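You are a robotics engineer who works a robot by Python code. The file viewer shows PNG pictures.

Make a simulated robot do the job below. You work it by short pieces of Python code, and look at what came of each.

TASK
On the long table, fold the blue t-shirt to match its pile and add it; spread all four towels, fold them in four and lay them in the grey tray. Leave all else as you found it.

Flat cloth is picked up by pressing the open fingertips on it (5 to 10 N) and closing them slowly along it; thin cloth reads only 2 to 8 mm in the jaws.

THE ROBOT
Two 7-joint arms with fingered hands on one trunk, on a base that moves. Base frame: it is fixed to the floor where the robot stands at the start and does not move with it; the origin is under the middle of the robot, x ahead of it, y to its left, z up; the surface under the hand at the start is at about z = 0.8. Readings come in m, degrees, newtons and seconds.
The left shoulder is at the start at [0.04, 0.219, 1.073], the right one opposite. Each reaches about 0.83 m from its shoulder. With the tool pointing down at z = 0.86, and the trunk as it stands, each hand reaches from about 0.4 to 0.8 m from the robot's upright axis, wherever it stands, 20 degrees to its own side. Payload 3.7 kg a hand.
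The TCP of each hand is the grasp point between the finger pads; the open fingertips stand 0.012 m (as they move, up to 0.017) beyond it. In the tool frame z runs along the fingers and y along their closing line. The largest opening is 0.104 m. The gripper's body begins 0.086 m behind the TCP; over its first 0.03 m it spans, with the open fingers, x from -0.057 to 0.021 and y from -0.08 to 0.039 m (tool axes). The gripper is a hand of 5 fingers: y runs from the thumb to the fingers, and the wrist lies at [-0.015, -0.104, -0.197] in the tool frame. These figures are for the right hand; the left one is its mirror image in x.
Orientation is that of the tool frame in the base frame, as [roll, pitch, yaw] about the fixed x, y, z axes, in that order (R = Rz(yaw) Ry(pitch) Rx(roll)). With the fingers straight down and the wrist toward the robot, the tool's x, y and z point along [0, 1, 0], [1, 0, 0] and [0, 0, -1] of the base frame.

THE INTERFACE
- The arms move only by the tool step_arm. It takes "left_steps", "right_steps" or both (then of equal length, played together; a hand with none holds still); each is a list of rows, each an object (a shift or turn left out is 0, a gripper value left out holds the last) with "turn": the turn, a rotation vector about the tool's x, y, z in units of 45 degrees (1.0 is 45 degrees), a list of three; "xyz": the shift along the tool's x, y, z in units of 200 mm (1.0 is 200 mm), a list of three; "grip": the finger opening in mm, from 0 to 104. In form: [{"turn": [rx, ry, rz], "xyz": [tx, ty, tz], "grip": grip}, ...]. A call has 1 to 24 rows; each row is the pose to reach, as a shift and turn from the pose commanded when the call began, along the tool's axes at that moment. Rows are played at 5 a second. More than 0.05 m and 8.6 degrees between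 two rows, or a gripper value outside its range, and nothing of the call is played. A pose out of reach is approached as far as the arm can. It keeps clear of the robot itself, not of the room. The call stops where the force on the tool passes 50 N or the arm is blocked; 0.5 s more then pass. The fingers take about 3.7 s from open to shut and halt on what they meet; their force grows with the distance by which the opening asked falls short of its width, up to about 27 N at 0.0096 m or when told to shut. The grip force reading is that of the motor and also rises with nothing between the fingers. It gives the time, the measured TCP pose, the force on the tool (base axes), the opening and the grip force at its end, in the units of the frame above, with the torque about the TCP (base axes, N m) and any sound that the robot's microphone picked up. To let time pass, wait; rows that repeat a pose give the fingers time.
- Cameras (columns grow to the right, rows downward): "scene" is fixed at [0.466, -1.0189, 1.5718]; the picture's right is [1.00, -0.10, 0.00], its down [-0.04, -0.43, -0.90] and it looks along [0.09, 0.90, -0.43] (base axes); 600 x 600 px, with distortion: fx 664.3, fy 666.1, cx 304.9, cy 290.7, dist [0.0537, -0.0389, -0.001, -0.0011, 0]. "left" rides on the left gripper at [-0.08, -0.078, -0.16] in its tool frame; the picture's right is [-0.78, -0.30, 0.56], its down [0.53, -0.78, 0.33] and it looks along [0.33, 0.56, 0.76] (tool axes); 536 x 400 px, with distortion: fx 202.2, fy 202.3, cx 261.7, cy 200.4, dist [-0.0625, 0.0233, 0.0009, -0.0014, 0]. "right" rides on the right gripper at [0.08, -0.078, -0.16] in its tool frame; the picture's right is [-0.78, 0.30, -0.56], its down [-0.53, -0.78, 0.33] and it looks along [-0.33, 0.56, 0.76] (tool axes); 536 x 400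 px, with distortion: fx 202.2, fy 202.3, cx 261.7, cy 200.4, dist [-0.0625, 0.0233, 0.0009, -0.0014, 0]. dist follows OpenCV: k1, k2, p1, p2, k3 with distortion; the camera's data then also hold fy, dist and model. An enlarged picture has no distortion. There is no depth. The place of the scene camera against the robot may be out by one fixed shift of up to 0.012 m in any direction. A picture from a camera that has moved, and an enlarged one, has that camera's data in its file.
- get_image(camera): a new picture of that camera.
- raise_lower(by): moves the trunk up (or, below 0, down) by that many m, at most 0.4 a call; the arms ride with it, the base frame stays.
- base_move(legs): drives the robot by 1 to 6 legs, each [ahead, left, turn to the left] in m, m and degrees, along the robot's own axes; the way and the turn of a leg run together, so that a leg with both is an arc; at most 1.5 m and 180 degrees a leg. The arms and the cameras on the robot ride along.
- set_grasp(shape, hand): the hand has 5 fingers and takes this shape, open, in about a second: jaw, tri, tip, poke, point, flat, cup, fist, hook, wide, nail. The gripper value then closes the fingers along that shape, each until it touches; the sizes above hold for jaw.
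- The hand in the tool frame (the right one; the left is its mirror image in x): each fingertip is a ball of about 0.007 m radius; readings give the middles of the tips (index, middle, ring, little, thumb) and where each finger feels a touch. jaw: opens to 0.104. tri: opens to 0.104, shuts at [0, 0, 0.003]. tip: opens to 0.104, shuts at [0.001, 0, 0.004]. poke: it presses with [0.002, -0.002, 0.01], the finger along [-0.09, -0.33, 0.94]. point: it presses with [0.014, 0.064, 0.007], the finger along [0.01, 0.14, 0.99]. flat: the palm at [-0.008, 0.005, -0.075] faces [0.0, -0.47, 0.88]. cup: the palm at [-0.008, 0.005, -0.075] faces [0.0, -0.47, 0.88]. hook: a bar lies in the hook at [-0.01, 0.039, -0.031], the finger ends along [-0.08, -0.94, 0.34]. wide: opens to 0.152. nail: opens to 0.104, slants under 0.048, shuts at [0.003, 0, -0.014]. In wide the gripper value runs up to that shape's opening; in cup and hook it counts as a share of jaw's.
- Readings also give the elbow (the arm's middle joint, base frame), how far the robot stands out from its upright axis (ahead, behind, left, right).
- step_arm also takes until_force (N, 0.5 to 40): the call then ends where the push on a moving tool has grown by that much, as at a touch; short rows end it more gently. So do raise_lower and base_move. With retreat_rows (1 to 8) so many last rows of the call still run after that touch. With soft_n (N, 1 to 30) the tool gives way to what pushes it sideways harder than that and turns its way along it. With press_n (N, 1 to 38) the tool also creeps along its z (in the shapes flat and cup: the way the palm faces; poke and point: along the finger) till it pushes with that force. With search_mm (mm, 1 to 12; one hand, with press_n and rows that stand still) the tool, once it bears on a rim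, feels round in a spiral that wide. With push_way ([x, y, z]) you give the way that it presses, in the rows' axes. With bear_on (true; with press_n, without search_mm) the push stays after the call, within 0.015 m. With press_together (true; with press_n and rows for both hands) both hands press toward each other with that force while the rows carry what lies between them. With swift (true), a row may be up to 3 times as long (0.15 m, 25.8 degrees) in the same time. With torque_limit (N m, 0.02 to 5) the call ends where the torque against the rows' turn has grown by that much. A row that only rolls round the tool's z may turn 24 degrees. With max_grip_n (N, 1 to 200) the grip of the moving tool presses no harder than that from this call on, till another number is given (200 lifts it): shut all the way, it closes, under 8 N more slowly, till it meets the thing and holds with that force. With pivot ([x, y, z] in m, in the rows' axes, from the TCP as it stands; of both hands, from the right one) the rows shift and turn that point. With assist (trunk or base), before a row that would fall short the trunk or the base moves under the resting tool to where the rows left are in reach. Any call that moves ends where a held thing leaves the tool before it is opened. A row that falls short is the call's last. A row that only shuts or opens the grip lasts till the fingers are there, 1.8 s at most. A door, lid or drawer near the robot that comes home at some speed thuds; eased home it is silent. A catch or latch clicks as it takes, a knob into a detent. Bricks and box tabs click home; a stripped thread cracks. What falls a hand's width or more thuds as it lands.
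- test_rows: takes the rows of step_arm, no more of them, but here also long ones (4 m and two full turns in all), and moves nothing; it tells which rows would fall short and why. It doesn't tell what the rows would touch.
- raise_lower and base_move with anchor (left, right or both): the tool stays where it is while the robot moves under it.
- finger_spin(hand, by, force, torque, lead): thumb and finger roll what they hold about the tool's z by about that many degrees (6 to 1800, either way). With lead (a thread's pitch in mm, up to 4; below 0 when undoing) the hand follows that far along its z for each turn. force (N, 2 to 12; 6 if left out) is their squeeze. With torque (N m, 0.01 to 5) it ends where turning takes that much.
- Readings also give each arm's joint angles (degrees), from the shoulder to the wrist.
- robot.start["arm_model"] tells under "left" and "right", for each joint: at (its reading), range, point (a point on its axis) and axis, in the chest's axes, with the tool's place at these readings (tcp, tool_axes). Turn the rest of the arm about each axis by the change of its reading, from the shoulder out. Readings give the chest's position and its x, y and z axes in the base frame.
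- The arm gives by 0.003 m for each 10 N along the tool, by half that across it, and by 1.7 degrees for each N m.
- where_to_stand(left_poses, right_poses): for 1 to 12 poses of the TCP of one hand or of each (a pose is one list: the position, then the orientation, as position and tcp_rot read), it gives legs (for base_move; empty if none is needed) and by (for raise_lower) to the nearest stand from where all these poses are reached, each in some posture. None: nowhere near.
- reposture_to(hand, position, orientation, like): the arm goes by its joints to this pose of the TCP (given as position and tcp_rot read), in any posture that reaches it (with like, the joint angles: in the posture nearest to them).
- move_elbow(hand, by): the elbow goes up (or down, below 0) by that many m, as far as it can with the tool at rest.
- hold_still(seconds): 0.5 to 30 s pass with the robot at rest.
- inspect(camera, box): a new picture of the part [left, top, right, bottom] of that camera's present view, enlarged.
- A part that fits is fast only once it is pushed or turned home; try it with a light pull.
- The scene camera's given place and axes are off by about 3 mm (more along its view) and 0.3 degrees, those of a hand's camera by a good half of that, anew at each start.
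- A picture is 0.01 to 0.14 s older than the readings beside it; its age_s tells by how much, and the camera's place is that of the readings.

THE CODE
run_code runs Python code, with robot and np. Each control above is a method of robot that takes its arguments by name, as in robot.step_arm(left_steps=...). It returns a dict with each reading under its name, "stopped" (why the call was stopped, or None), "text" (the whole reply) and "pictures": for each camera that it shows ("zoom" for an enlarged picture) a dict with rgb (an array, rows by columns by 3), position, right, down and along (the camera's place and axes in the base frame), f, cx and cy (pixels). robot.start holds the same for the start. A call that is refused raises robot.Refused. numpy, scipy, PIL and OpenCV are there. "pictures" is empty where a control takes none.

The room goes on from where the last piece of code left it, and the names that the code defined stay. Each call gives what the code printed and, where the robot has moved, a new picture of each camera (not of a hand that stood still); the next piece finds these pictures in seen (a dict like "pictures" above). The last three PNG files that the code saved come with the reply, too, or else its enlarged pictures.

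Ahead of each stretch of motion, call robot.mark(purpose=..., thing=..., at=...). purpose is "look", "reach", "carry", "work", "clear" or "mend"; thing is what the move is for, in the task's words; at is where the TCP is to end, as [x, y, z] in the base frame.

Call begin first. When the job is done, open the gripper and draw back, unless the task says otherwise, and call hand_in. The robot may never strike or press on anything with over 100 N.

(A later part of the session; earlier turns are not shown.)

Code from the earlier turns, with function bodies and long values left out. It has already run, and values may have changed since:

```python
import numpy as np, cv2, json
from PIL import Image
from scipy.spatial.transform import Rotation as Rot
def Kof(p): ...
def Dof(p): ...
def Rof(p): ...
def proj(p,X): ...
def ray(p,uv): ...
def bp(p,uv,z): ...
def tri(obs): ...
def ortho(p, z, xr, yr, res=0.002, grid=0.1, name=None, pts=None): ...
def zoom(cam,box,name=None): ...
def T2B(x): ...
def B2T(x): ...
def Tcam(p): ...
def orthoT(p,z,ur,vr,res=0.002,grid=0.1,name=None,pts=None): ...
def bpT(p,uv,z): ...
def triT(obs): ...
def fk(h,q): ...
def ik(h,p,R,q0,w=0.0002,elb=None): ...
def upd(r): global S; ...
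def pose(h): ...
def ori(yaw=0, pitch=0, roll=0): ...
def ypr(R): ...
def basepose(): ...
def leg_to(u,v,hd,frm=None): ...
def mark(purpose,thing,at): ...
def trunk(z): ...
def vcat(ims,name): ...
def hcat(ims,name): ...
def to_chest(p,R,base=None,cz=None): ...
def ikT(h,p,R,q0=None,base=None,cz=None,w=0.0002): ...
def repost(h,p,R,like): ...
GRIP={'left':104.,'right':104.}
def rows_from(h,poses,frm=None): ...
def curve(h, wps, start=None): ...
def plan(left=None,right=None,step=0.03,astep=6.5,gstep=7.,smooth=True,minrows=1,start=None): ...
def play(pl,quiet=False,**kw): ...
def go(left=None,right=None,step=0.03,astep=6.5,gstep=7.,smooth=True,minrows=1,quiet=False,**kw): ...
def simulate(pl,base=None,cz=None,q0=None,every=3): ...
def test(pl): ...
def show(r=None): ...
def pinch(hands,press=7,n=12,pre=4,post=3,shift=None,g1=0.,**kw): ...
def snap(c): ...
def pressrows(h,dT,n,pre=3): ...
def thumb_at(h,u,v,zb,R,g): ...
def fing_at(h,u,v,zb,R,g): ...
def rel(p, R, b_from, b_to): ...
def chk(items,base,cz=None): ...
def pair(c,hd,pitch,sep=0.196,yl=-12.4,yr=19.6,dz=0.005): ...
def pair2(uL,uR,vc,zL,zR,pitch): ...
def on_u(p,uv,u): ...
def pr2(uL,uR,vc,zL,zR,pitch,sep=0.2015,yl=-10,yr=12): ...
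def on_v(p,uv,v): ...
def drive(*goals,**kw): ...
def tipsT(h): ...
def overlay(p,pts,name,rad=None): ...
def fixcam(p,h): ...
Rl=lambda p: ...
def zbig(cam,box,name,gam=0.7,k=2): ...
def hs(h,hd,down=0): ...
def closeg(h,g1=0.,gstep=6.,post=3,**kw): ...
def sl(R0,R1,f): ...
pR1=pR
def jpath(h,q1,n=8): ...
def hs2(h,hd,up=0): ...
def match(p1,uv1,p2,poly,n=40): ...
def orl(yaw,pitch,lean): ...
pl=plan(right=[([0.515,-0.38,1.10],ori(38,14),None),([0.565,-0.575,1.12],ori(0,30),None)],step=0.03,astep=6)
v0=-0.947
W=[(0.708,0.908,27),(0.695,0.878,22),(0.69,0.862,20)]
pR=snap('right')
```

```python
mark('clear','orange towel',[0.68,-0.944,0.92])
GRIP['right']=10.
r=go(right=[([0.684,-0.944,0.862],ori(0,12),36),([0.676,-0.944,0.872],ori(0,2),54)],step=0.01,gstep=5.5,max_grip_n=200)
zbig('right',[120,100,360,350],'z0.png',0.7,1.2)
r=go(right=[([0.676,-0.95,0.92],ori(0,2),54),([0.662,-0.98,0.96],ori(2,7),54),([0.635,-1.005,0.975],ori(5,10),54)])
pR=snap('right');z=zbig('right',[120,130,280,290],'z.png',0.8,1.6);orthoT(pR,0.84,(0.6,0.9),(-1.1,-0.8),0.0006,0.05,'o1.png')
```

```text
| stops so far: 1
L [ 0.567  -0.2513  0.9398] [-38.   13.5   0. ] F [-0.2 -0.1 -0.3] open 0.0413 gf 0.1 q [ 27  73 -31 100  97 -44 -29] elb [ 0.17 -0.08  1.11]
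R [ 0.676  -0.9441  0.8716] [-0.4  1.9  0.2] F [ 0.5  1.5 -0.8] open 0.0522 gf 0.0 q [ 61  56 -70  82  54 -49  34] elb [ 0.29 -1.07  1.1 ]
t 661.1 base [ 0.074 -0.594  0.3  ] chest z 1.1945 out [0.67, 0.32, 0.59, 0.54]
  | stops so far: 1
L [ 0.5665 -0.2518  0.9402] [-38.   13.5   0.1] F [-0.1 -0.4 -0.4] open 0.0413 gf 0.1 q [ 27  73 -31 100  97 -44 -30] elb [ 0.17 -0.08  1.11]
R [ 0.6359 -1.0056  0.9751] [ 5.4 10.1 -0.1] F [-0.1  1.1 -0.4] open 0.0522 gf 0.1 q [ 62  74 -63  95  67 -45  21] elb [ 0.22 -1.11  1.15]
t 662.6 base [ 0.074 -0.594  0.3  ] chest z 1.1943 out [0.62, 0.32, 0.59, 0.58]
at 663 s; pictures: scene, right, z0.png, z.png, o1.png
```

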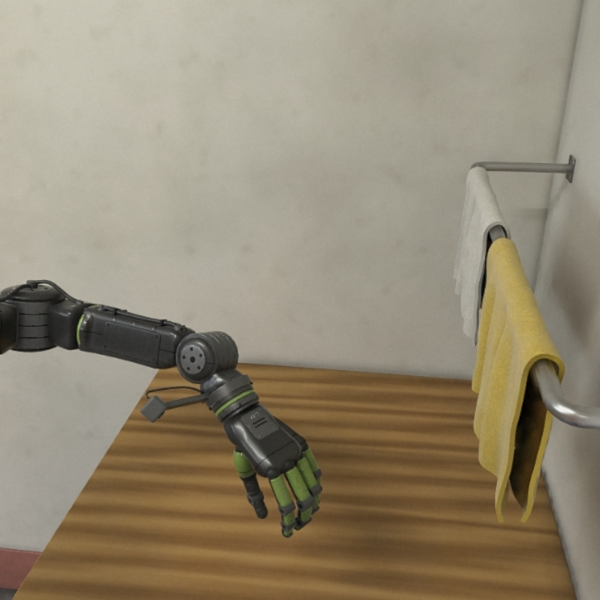

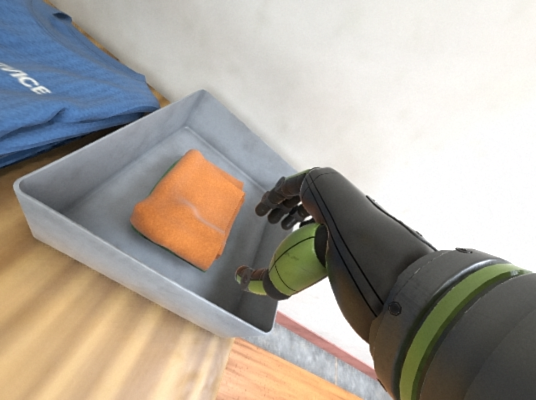

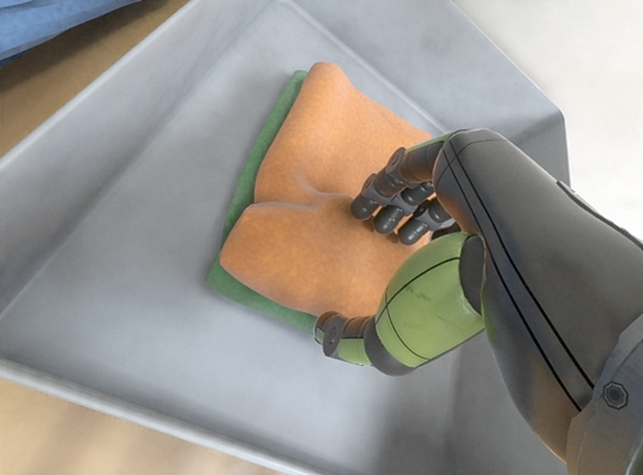

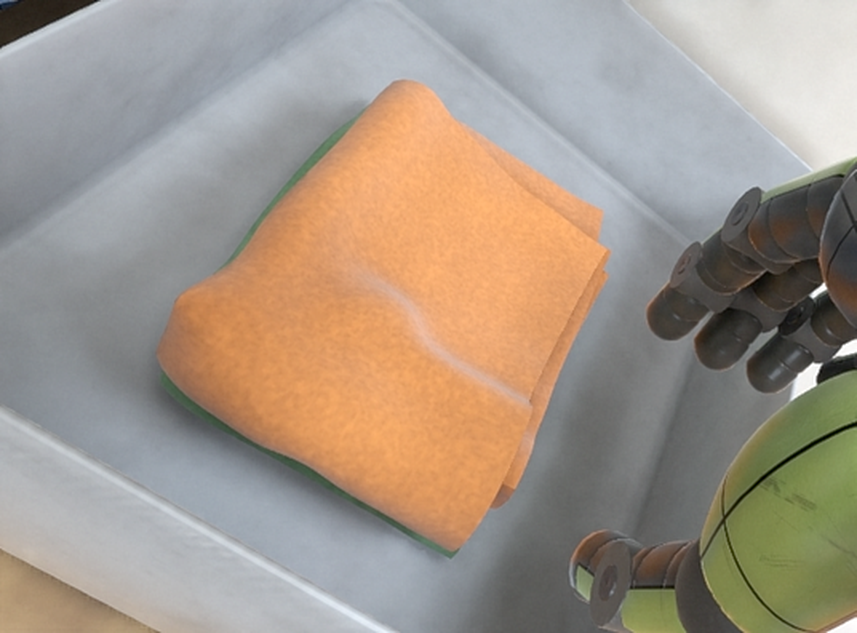

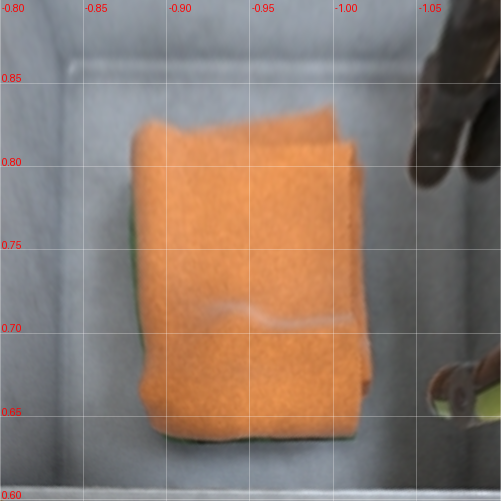

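```python
pR2=pR;zT=z
print('rim near-left',triT([(pR1,np.array([204,100])),(pR2,np.array([14,182]))]))
print('rim far-left',triT([(pR1,np.array([295,37])),(pR2,np.array([202,90]))]))
pL=snap('left');zLt=zbig('left',[290,0,440,70],'z.png',0.7,1.5)
pS=snap('scene');zSr=zbig('scene',[420,140,600,540],'z2.png',0.8,1.6)
Image.fromarray(pL['rgb']).save('a.png')
```

```text
rim near-left (array([ 0.5949, -0.8149,  0.8971]), [0.0002, 0.0002])
rim far-left (array([ 0.9097, -0.8237,  0.8975]), [0.0001, 0.0001])
at 663 s; pictures: z.png, z2.png, a.png
```

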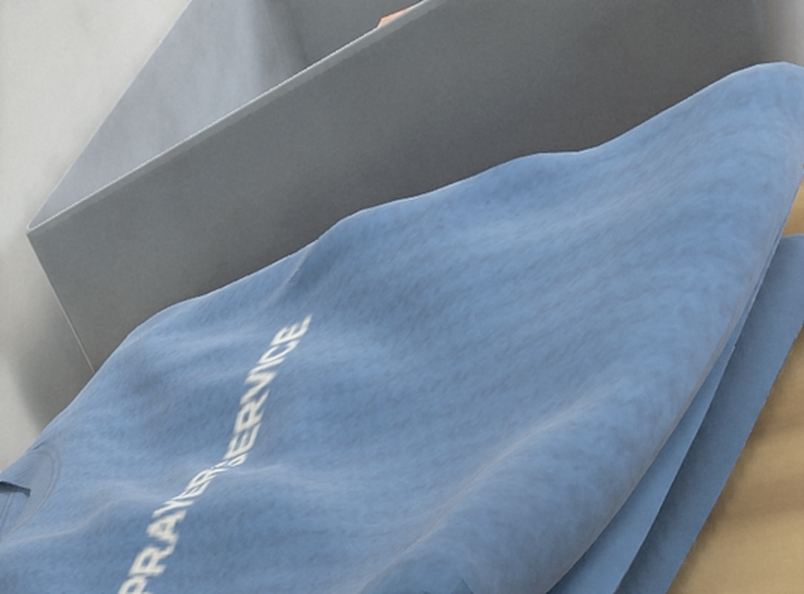

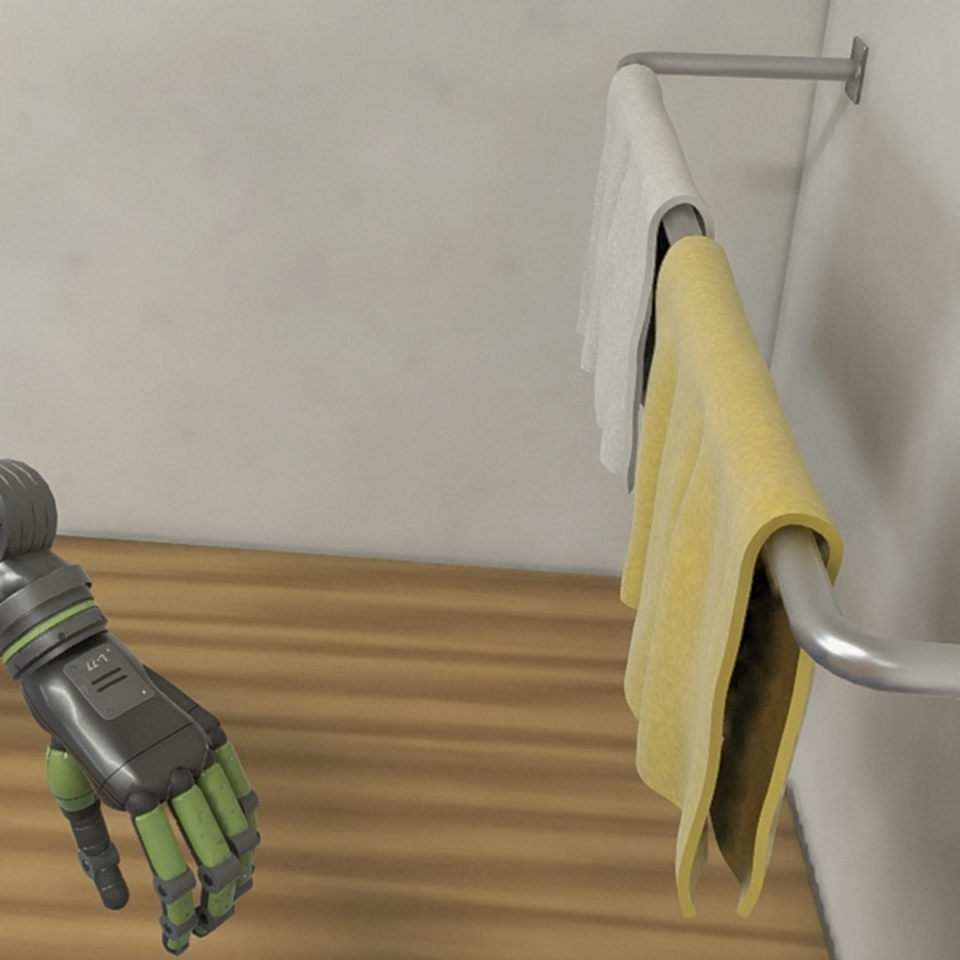

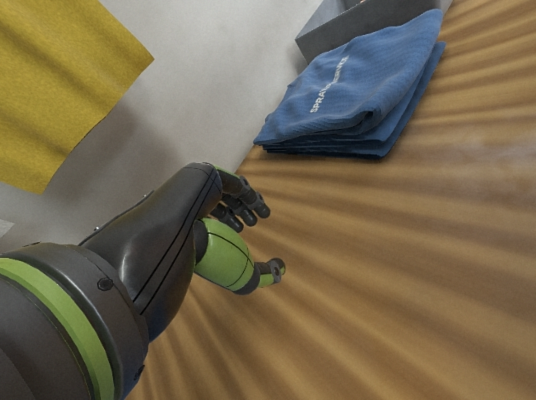

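```python
zL=zbig('left',[0,30,200,260],'z.png',0.8,1.8)
```

```text
at 663 s; pictures: z.png
```

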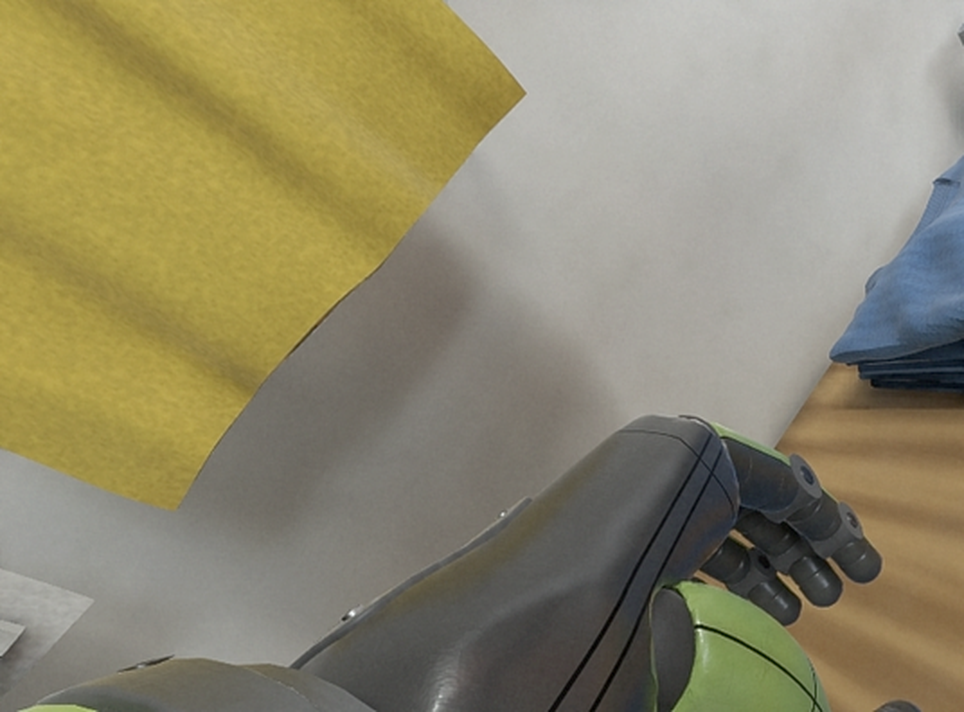

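```python
zSl=fixcam(zSr,'left')
YR,e=triT([(zSl,np.array([690,916])/1.6),(zL,np.array([526,93])/1.8)]);print('front right',YR,e)
YL,e=triT([(zSl,np.array([623,600])/1.6),(zL,np.array([176,510])/1.8)]);print('front left',YL,e)
print('back right',on_v(zSl,np.array([[745,918]])/1.6,YR[1]))
WB,e=triT([(zSl,np.array([629,492])/1.6),(zL,np.array([93,600])/1.8)]);print('white back right',WB,e)
WF,e=triT([(zSl,np.array([616,474])/1.6),(zL,np.array([26,626])/1.8)]);print('white front right',WF,e)
def RY(a): return Rot.from_euler('y',a,degrees=True).as_matrix()
def side(h,toe=55,up=15,roll=0):
    s=-1 if h=='left' else 1
    return RY(roll)@hs2(h,s*toe,up)
bb=(0.06,-0.29,0)
for h,s in (('left',1),('right',-1)):
    q=np.array([20,15,-10,90,30,-50,70.])
    for P_,R_ in [([0.80,0.11,1.115],side(h)),([0.66,0.11,1.2],side(h,55,15,25)),([0.60,0.11,1.22],side(h,55,15,50)),([0.68,0.11,1.16],side(h,55,15,55)),([0.5,0.11,0.98],side(h,55,15,75)),([0.33,0.11,0.83],side(h,55,15,85))]:
        P_=np.array(P_);P_[1]=-0.275+s*P_[1]
        q,e,a,pts=ikT(h,P_,R_,q,bb);print(h[0],P_,np.round(q).astype(int),'elb',np.round(pts[3],2),'wr',np.round(pts[5],2),round(e,3),round(a,1),'z',np.round(R_[:,2],2),'y',np.round(R_[:,1],2))
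```

```text
front right [ 0.8074 -0.397   1.1064] [0.0026, 0.0026]
front left [ 0.8035 -0.1527  1.0979] [0.0052, 0.0052]
back right [[ 0.8277 -0.397   1.1116]]
white back right [ 0.8129 -0.0947  1.1129] [0.0102, 0.0102]
white front right [ 0.8059 -0.0819  1.12  ] [0.0072, 0.0072]
l [ 0.8   -0.165  1.115] [ 44  13 -21  68  48  -5  77] elb [ 0.33 -0.01  0.98] wr [ 0.61 -0.07  1.05] 0.0 0.0 z [ 0.55 -0.79  0.26] y [0.82 0.57 0.  ]
l [ 0.66  -0.165  1.2  ] [ 41  14 -11 116  21 -74 115] elb [0.32 0.   0.98] wr [ 0.46 -0.07  1.22] 0.0 0.0 z [ 0.61 -0.79  0.  ] y [ 0.74  0.57 -0.35]
l [ 0.6   -0.165  1.22 ] [  58   15  -11  118   35 -113  129] elb [0.37 0.01 1.05] wr [ 0.43 -0.07  1.33] 0.0 0.0 z [ 0.55 -0.79 -0.26] y [ 0.53  0.57 -0.63]
l [ 0.68  -0.165  1.16 ] [  56   12  -12  100   30 -101  120] elb [ 0.37 -0.01  1.03] wr [ 0.52 -0.07  1.28] 0.0 0.0 z [ 0.53 -0.79 -0.31] y [ 0.47  0.57 -0.67]
l [ 0.5   -0.165  0.98 ] [  23   24  -15  131   40 -108  139] elb [0.23 0.06 0.93] wr [ 0.39 -0.07  1.15] 0.0 0.0 z [ 0.39 -0.79 -0.47] y [ 0.21  0.57 -0.79]
l [ 0.33  -0.165  0.83 ] [-19  38 -21 143  27 -83 144] elb [0.04 0.12 0.95] wr [ 0.25 -0.07  1.02] 0.0 0.0 z [ 0.31 -0.79 -0.53] y [ 0.07  0.57 -0.82]
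r [ 0.8   -0.385  1.115] [ 43   7 -18  68  44  -7  74] elb [ 0.33 -0.54  0.98] wr [ 0.61 -0.48  1.05] 0.0 0.0 z [0.55 0.79 0.26] y [ 0.82 -0.57  0.  ]
r [ 0.66  -0.385  1.2  ] [ 41   5  -9 116  15 -76 110] elb [ 0.32 -0.53  0.97] wr [ 0.46 -0.48  1.22] 0.0 0.0 z [0.61 0.79 0.  ] y [ 0.74 -0.57 -0.35]
r [ 0.6   -0.385  1.22 ] [  58    8  -12  117   28 -115  127] elb [ 0.38 -0.55  1.04] wr [ 0.43 -0.48  1.33] 0.0 0.0 z [ 0.55  0.79 -0.26] y [ 0.53 -0.57 -0.63]
r [ 0.68  -0.385  1.16 ] [  56    7  -12  100   26 -101  121] elb [ 0.37 -0.54  1.03] wr [ 0.52 -0.48  1.28] 0.0 0.0 z [ 0.53  0.79 -0.31] y [ 0.47 -0.57 -0.67]
r [ 0.5   -0.385  0.98 ] [  25   21  -19  131   36 -110  141] elb [ 0.24 -0.61  0.93] wr [ 0.39 -0.48  1.15] 0.0 0.0 z [ 0.39  0.79 -0.47] y [ 0.21 -0.57 -0.79]
r [ 0.33  -0.385  0.83 ] [-13  36 -30 143  22 -85 150] elb [ 0.06 -0.69  0.94] wr [ 0.25 -0.48  1.02] 0.0 0.0 z [ 0.31  0.79 -0.53] y [ 0.07 -0.57 -0.82]
at 663 s; pictures: none, as the robot has not moved
```

```python
mark('reach','yellow towel',[0.802,-0.374,1.128])
r=upd(robot.move_elbow(hand='left',by=-0.15));show(r)
b=tuple(basepose());bb=(0.06,-0.29,0)
pLp,RLp=rel([0.66,-0.11,1.11],side('left'),bb,b);pRp,RRp=rel([0.70,-0.45,1.125],side('right',58),bb,b)
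pl=plan(left=[(pLp,RLp,30)],right=[(pRp,RRp,24)],step=0.03,astep=6.5)
simulate(pl,every=4);test(pl)
```

```text
| stops so far: 1
L [ 0.5672 -0.2522  0.94  ] [-38.   13.6  -0.2] F [-0.8  0.1  0.1] open 0.0413 gf 0.1 q [ 17  38  12 100  69 -82 -35] elb [ 0.2  -0.18  0.96]
R [ 0.6362 -1.0057  0.9749] [ 5.3 10.   0. ] F [ 0.3  0.6 -0.4] open 0.0522 gf 0.1 q [ 62  74 -63  95  67 -45  21] elb [ 0.22 -1.11  1.15]
t 664.2 base [ 0.074 -0.594  0.3  ] chest z 1.1957 out [0.62, 0.32, 0.5, 0.58]
l 0 [ 0.571 -0.257  0.946] [ 18  36  12  99  69 -82 -32] elb [ 0.21 -0.18  0.96] 
l 4 [ 0.588 -0.283  0.973] [ 21  31  16  96  74 -80 -22] elb [ 0.22 -0.2   0.95] 
l 8 [ 0.613 -0.321  1.014] [ 22  22  20  96  76 -74  -5] elb [ 0.24 -0.25  0.93] 
l 12 [ 0.641 -0.363  1.058] [ 20  10  21 100  72 -61  15] elb [ 0.24 -0.31  0.91] 
l 16 [ 0.662 -0.394  1.092] [ 20  -3  20 104  62 -49  32] elb [ 0.24 -0.38  0.9 ] 
l 19 [ 0.673 -0.411  1.11 ] [ 21 -11  20 106  54 -44  41] elb [ 0.24 -0.43  0.91] 
r 0 [ 0.639 -0.997  0.98 ] [ 62  73 -63  93  70 -44  20] elb [ 0.22 -1.11  1.15] 
r 4 [ 0.651 -0.956  1.004] [ 60  72 -60  93  80 -37  26] elb [ 0.22 -1.11  1.15] 
r 8 [ 0.67  -0.895  1.04 ] [ 55  70 -57  94  90 -24  37] elb [ 0.23 -1.1   1.13] 
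r 12 [ 0.691 -0.829  1.079] [ 41  59 -41  97  71 -12  69] elb [ 0.24 -1.08  1.07] 
r 16 [ 0.706 -0.778  1.109] [ 28  34 -18  97  51 -17  82] elb [ 0.26 -0.98  0.97] 
r 19 [ 0.715 -0.751  1.125] [ 27  21 -12  96  43 -16  84] elb [ 0.27 -0.92  0.94] 
every row is in reach
left fingertips at the last pose, as now bent (base frame): [[0.583, -0.55, 1.116], [0.584, -0.554, 1.1], [0.585, -0.555, 1.082], [0.584, -0.547, 1.065], [0.531, -0.572, 1.109]]
right fingertips at the last pose, as now bent (base frame): [[0.542, -0.921, 1.132], [0.545, -0.917, 1.115], [0.545, -0.917, 1.099], [0.541, -0.924, 1.08], [0.495, -0.872, 1.126]]
at 664 s; pictures: scene
```

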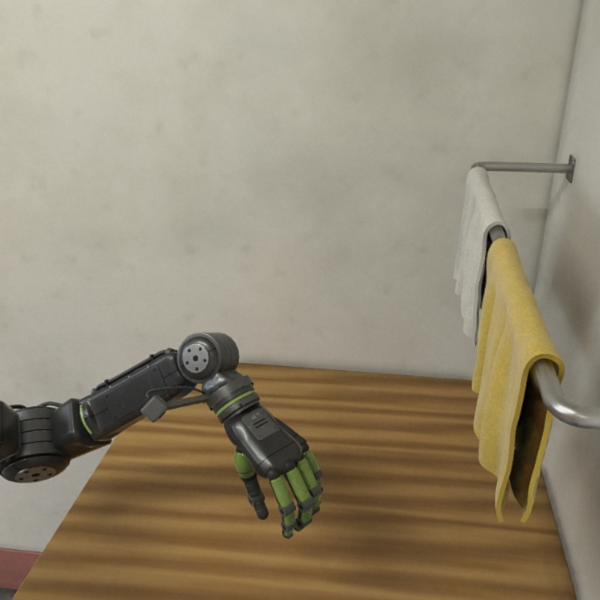

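```python
pLp,RLp=rel([0.66,-0.11,1.115],side('left',55,8),bb,b);pRp,RRp=rel([0.71,-0.45,1.128],side('right',58,8),bb,b)
r=go(left=[(pLp,RLp,30)],right=[(pRp,RRp,24)],step=0.03,astep=6.5)
r=drive(bb)
pR=snap('right');pL=snap('left')
```

```text
| stops so far: 1
L [ 0.6721 -0.411   1.1135] [ 35.3   0.3 -97.7] F [-0.7 -0.7 -1.1] open 0.0304 gf 0.0 q [ 19   6   7 109  44 -39  64] elb [ 0.23 -0.34  0.9 ]
R [ 0.7253 -0.7506  1.1276] [-31.6  -0.3  98. ] F [ 1.4  0.7 -0.6] open 0.0248 gf 0.1 q [ 32  29 -20  98  30 -21 104] elb [ 0.28 -0.96  0.97]
t 669.1 base [ 0.074 -0.594  0.3  ] chest z 1.1954 out [0.68, 0.32, 0.34, 0.44]
  | stops so far: 1
L [ 0.6587 -0.11    1.1139] [ 35.1   0.2 -97.7] F [-0.3 -0.7 -1. ] open 0.0304 gf 0.1 q [ 19   6   7 109  44 -39  64] elb [ 0.22 -0.04  0.91]
R [ 0.7094 -0.45    1.1278] [-31.8  -0.2  97.9] F [ 0.9  0.9 -0.3] open 0.0248 gf 0.0 q [ 32  29 -20  98  30 -21 104] elb [ 0.27 -0.66  0.97]
t 671.7 base [ 0.058 -0.295  0.3  ] chest z 1.1952 out [0.68, 0.32, 0.34, 0.44]
at 672 s; pictures: scene, right, left
```

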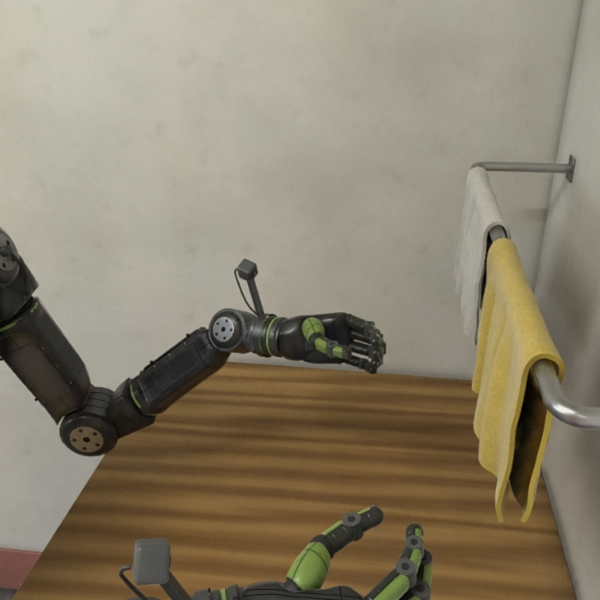

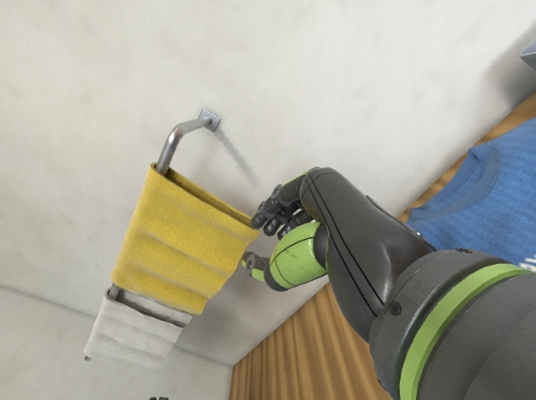

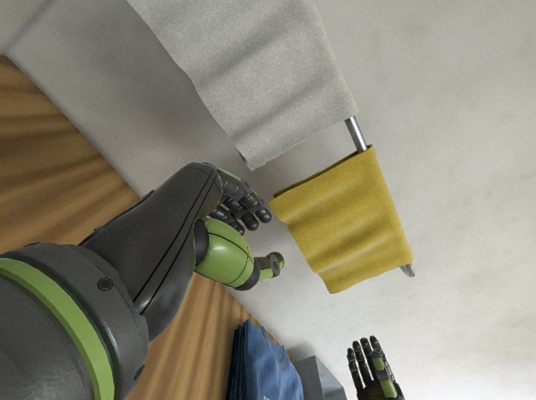

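```python
RR=side('right',58,8)
r=go(right=[([0.77,-0.44,1.128],RR,24),([0.800,-0.422,1.128],RR,24)],step=0.02)
zS=zbig('scene',[460,460,580,580],'z.png',0.8,1.5);zR=zbig('right',[205,180,305,300],'z2.png',0.8,1.6);print(tipsT('right'))
```

```text
| stops so far: 1
L [ 0.6591 -0.1103  1.1138] [ 35.1   0.2 -97.7] F [-0.5 -0.6 -1.1] open 0.0304 gf 0.1 q [ 19   6   7 109  44 -39  64] elb [ 0.22 -0.04  0.9 ]
R [ 0.8001 -0.4221  1.1282] [-31.8  -0.1  97.9] F [ 1.6  0.7 -0.3] open 0.0248 gf 0.0 q [ 49  22 -32  72  36 -11  98] elb [ 0.34 -0.62  1.02]
t 673.1 base [ 0.058 -0.295  0.3  ] chest z 1.1952 out [0.78, 0.32, 0.34, 0.4]
[[ 0.8177 -0.4296  1.1344]
 [ 0.82   -0.4273  1.1174]
 [ 0.819  -0.4296  1.101 ]
 [ 0.8156 -0.4388  1.0843]
 [ 0.7846 -0.4094  1.129 ]]
at 673 s; pictures: scene, right, z.png, z2.png
```

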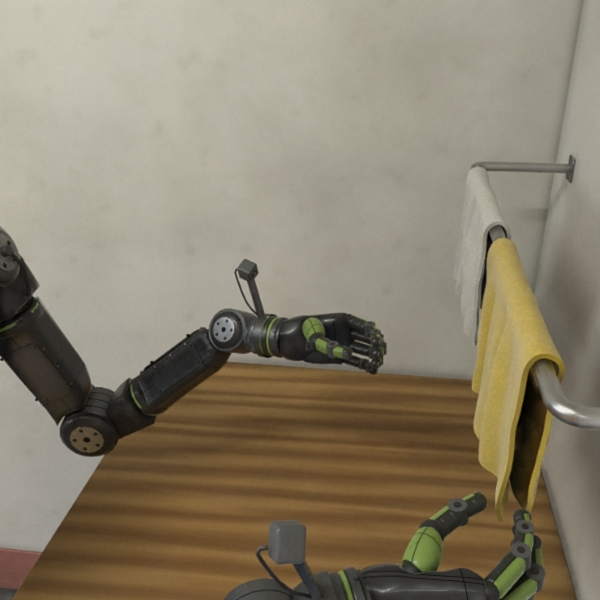

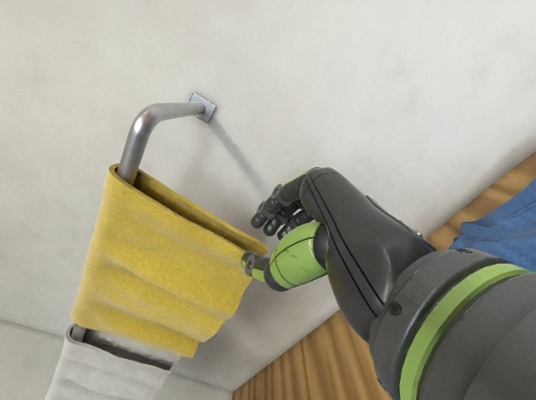

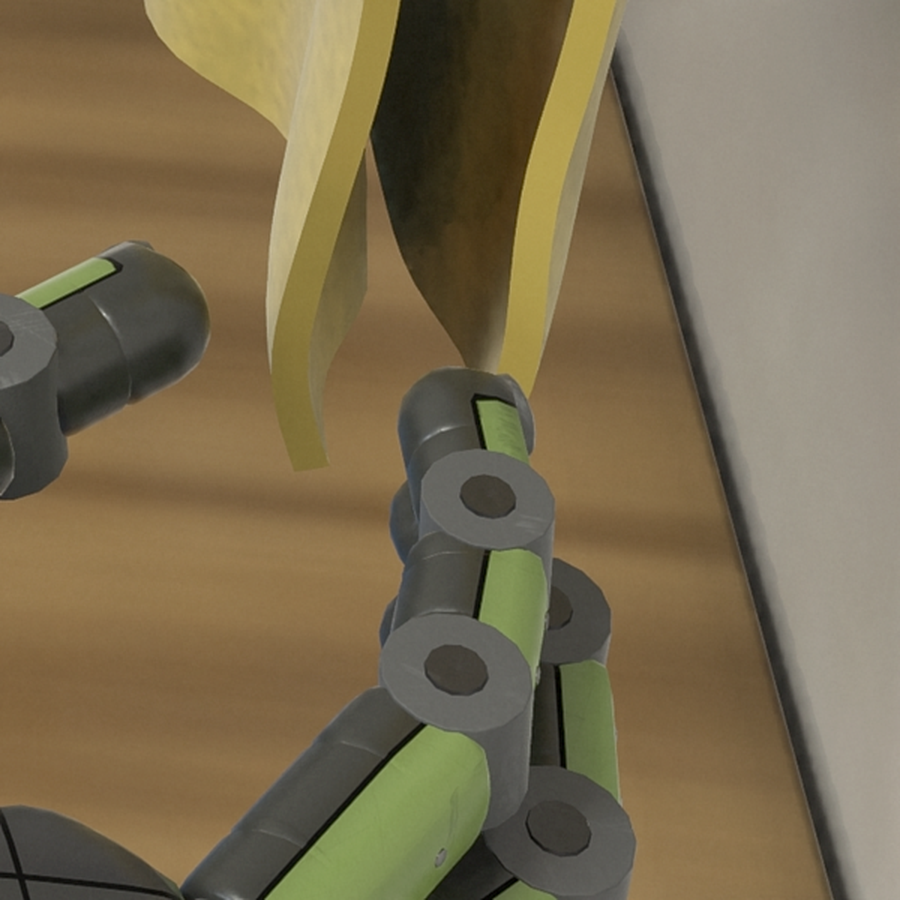

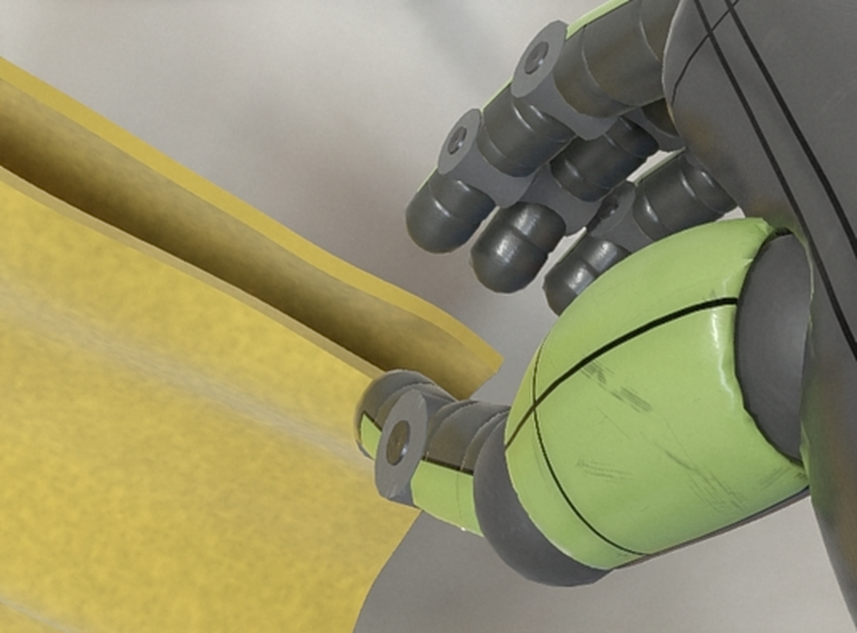

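```python
print(pose('left'), pose('right'), basepose(), GRIP)
```

```text
(array([ 0.6591, -0.1103,  1.1138]), array([[ 0.0799,  0.818 ,  0.5696],
       [-0.1076,  0.5752, -0.8109],
       [-0.991 ,  0.0035,  0.1339]])) (array([ 0.8001, -0.4221,  1.1282]), array([[-0.0706,  0.85  ,  0.5221],
       [-0.1179, -0.5268,  0.8418],
       [ 0.9905, -0.0022,  0.1374]])) [ 0.0579 -0.2949  0.3   ] {'left': 30.0, 'right': 24.0}
at 673 s; pictures: none, as the robot has not moved
```

```python
sc0=snap('scene');Image.fromarray(sc0['rgb']).resize((900,900)).save('a.png')
print(proj(sc0,T2B(pose('right')[0])))
pr=snap('right');pl_=snap('left')
Image.fromarray(np.hstack([pl_['rgb'],pr['rgb']])).resize((1608,600)).save('b.png')
x,y=proj(sc0,T2B(pose('right')[0]))[0]
z=zbig('scene',[x-60,y-70,x+60,y+50],'c.png',k=1.5)
print(tipsT('right'))
```

```text
[[497.7373 535.5232]]
[[ 0.8177 -0.4296  1.1344]
 [ 0.82   -0.4273  1.1174]
 [ 0.819  -0.4296  1.101 ]
 [ 0.8156 -0.4388  1.0843]
 [ 0.7846 -0.4094  1.129 ]]
at 673 s; pictures: a.png, b.png, c.png
```

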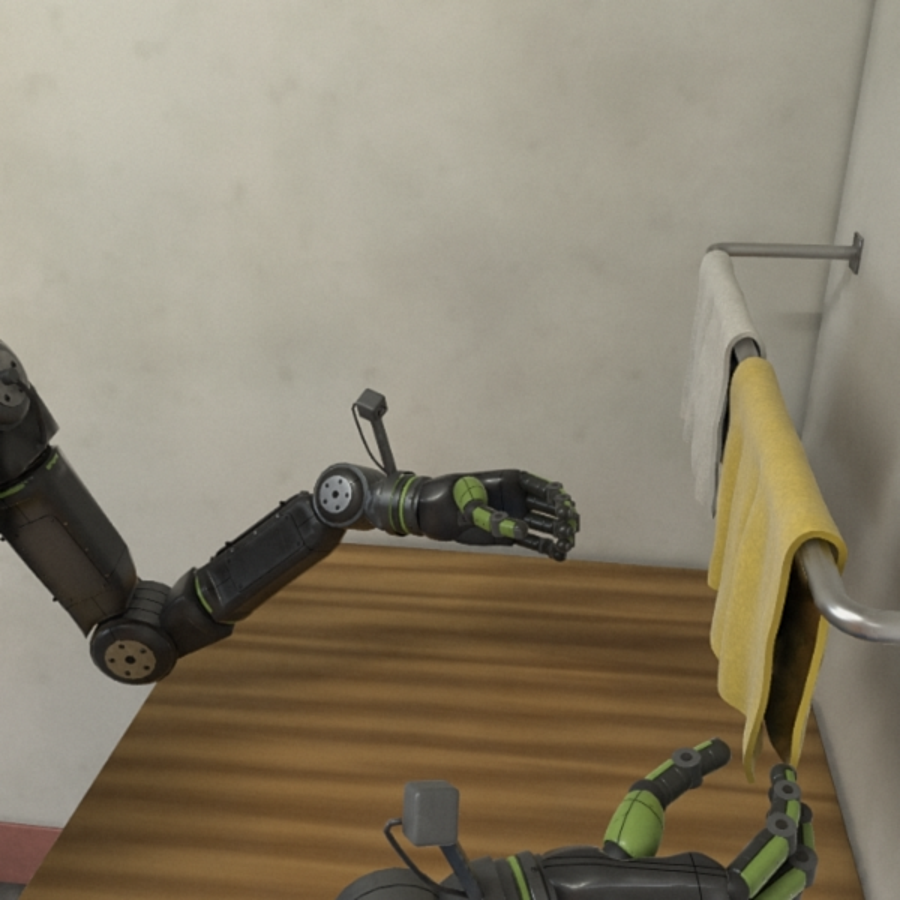

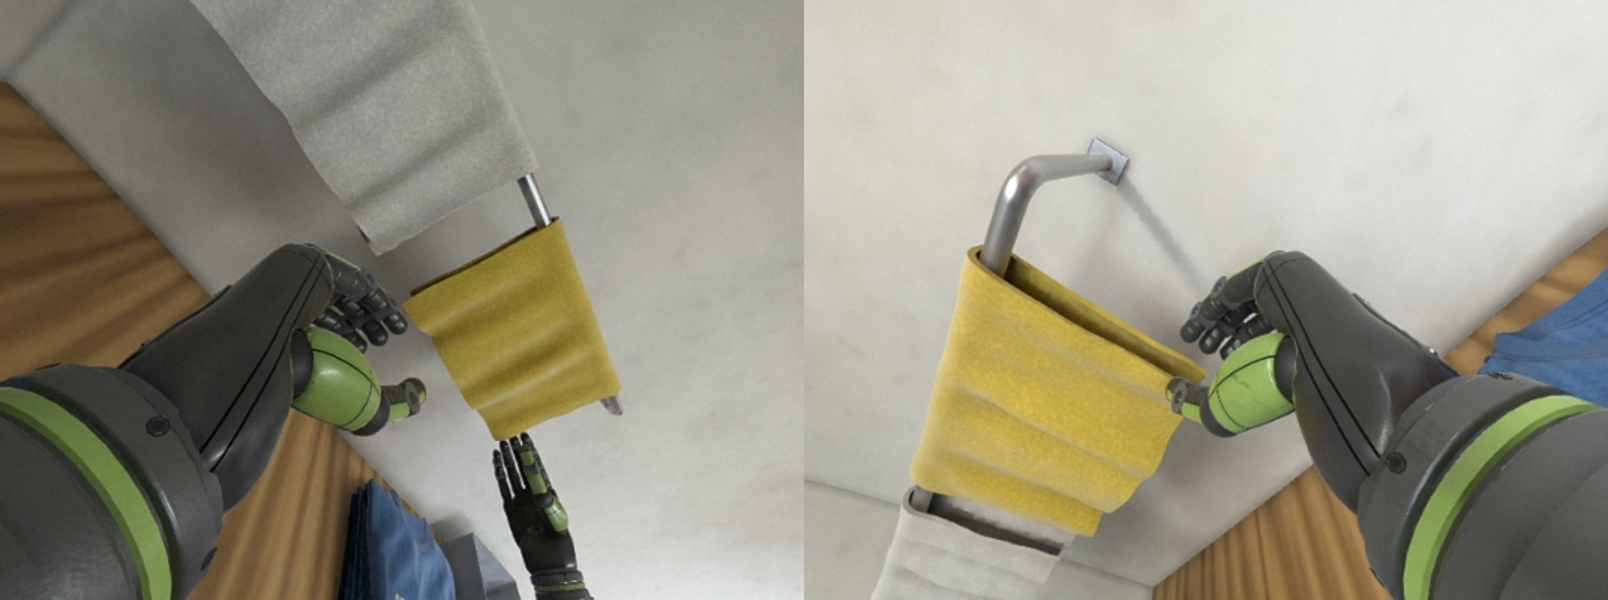

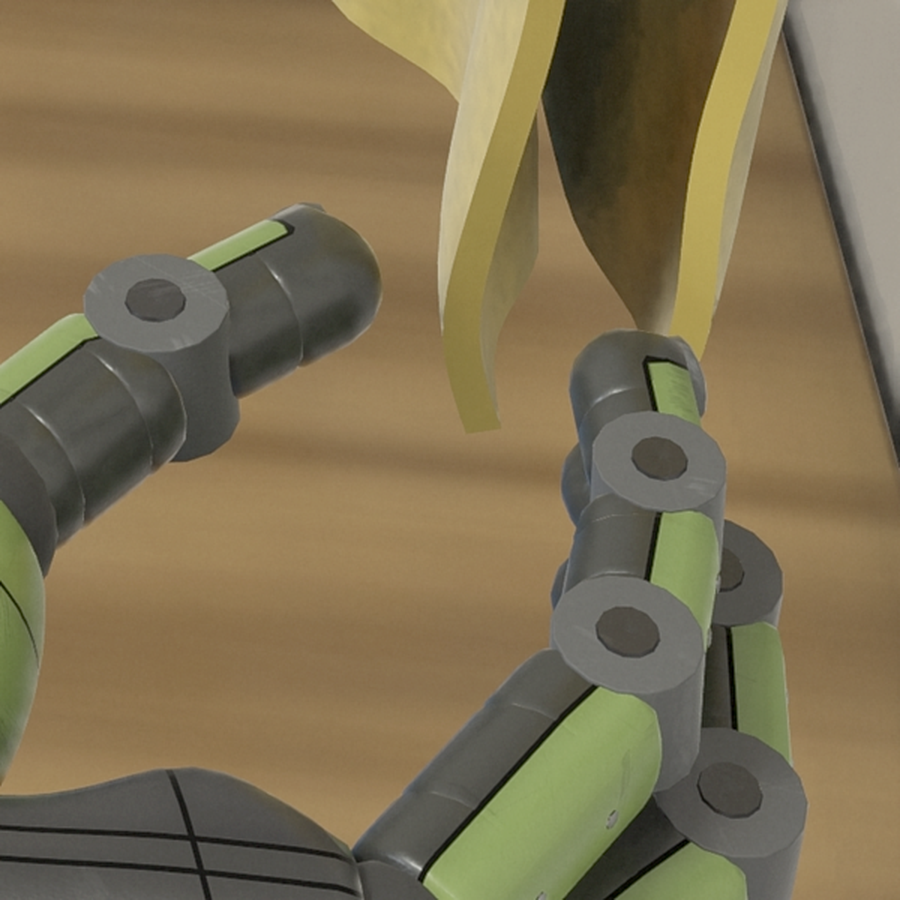

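```python
z=zoom('scene',[x-60,y-70,x+60,y+50])
T=tipsT('right')
for du in [0,-0.005]:
    pts=[]
    for k in [0,1,4]:
        for v in [T[k,1],-0.397]:
            pts.append([T[k,0]+du,v,T[k,2]])
    print(du,np.round(proj(z,T2B(np.array(pts)))*1.5))
print('edges',on_v(z,np.array([[483,428],[465,300],[510,150],[540,10],[700,200],[750,10],[690,340]])/1.5,-0.397))
```

```text
0 [[628. 554.]
 [587. 349.]
 [625. 650.]
 [588. 458.]
 [310. 430.]
 [301. 355.]]
-0.005 [[583. 549.]
 [544. 345.]
 [581. 646.]
 [546. 454.]
 [267. 426.]
 [258. 351.]]
edges [[ 0.8073 -0.397   1.1204]
 [ 0.8028 -0.397   1.1401]
 [ 0.8051 -0.397   1.1635]
 [ 0.8059 -0.397   1.1844]
 [ 0.8275 -0.397   1.1587]
 [ 0.8291 -0.397   1.1872]
 [ 0.8293 -0.397   1.1373]]
at 673 s; pictures: 742_zoom.png
```

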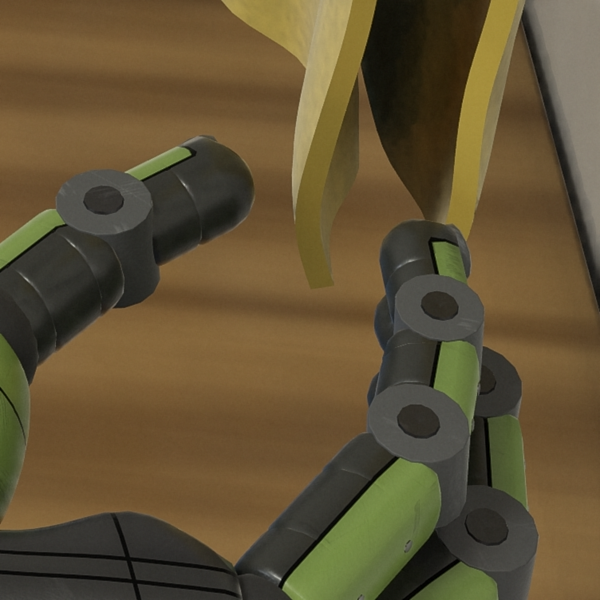

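```python
RR=side('right',58,8)
mark('reach','yellow towel',(0.801,-0.372,1.128))
r=go(right=[((0.801,-0.372,1.128),RR,24)],step=0.008)
z=zbig('scene',[x-70,y-90,x+50,y+30],'c.png',k=1.5)
```

```text
| stops so far: 1
L [ 0.6588 -0.1102  1.1139] [ 35.1   0.2 -97.7] F [-0.6 -0.9 -1. ] open 0.0304 gf 0.0 q [ 19   6   7 109  44 -39  64] elb [ 0.22 -0.04  0.9 ]
R [ 0.8015 -0.372   1.1282] [-32.3   0.2  98.1] F [ 1.5  0.8 -0.1] open 0.0248 gf 0.0 q [ 47  12 -25  72  26 -14  96] elb [ 0.34 -0.57  1.  ]
t 674.9 base [ 0.058 -0.295  0.3  ] chest z 1.1952 out [0.78, 0.32, 0.34, 0.35]
at 675 s; pictures: scene, right, c.png
```

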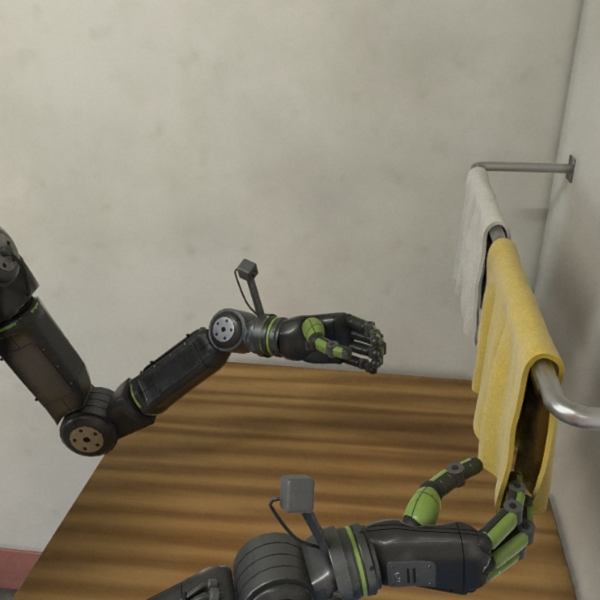

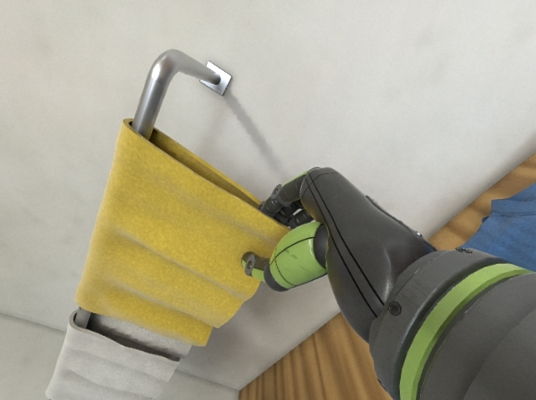

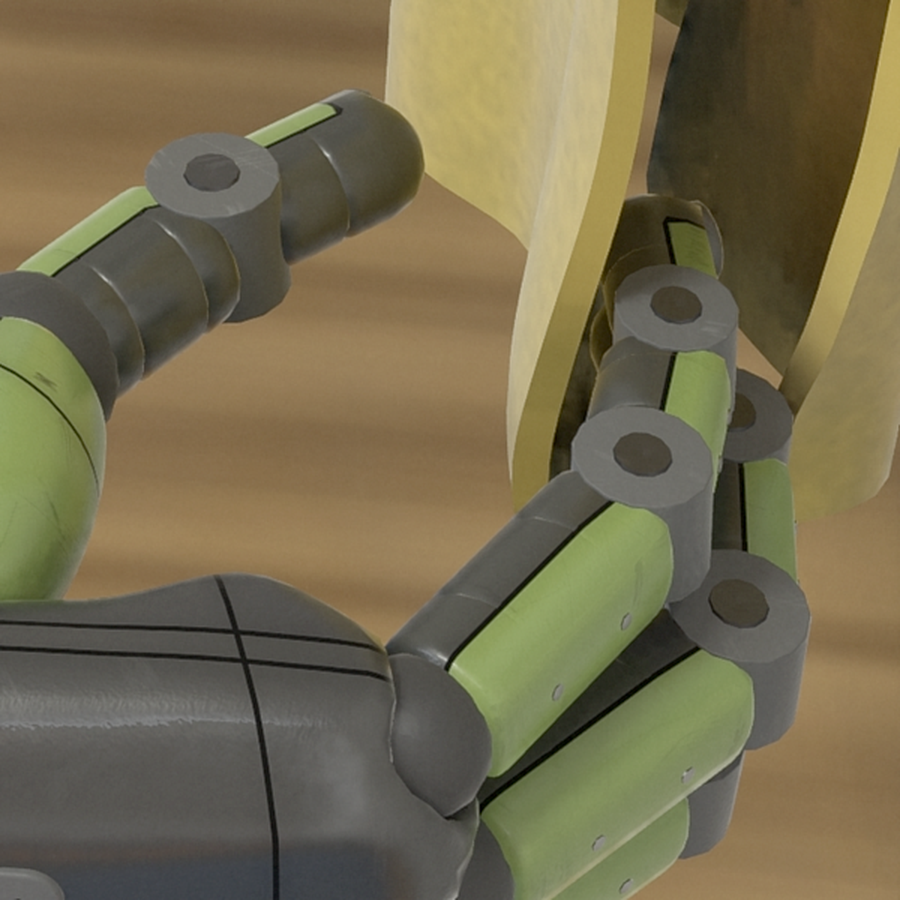

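```python
r=closeg('right',0.,max_grip_n=14);show(r)
print([l for l in r['text'].split('\n') if 'touch' in l])
z=zbig('scene',[x-70,y-90,x+50,y+30],'c.png',k=1.5)
```

```text
| left_mean force: [-0.76, -0.58, -1.02]
  | right_mean force: [1.34, 0.38, -0.19]
  | stops so far: 1
L [ 0.6589 -0.1103  1.1139] [ 35.1   0.2 -97.7] F [-0.5 -0.6 -1.1] open 0.0304 gf 0.1 q [ 19   6   7 109  44 -39  64] elb [ 0.22 -0.04  0.9 ]
R [ 0.8016 -0.3723  1.1283] [-32.3   0.2  98.1] F [ 1.3  0.6 -0.1] open 0.0046 gf 13.6 q [ 47  12 -25  72  26 -14  96] elb [ 0.34 -0.57  1.  ]
t 679.5 base [ 0.058 -0.295  0.3  ] chest z 1.1952 out [0.77, 0.32, 0.34, 0.35]
[]
at 680 s; pictures: scene, right, c.png
```

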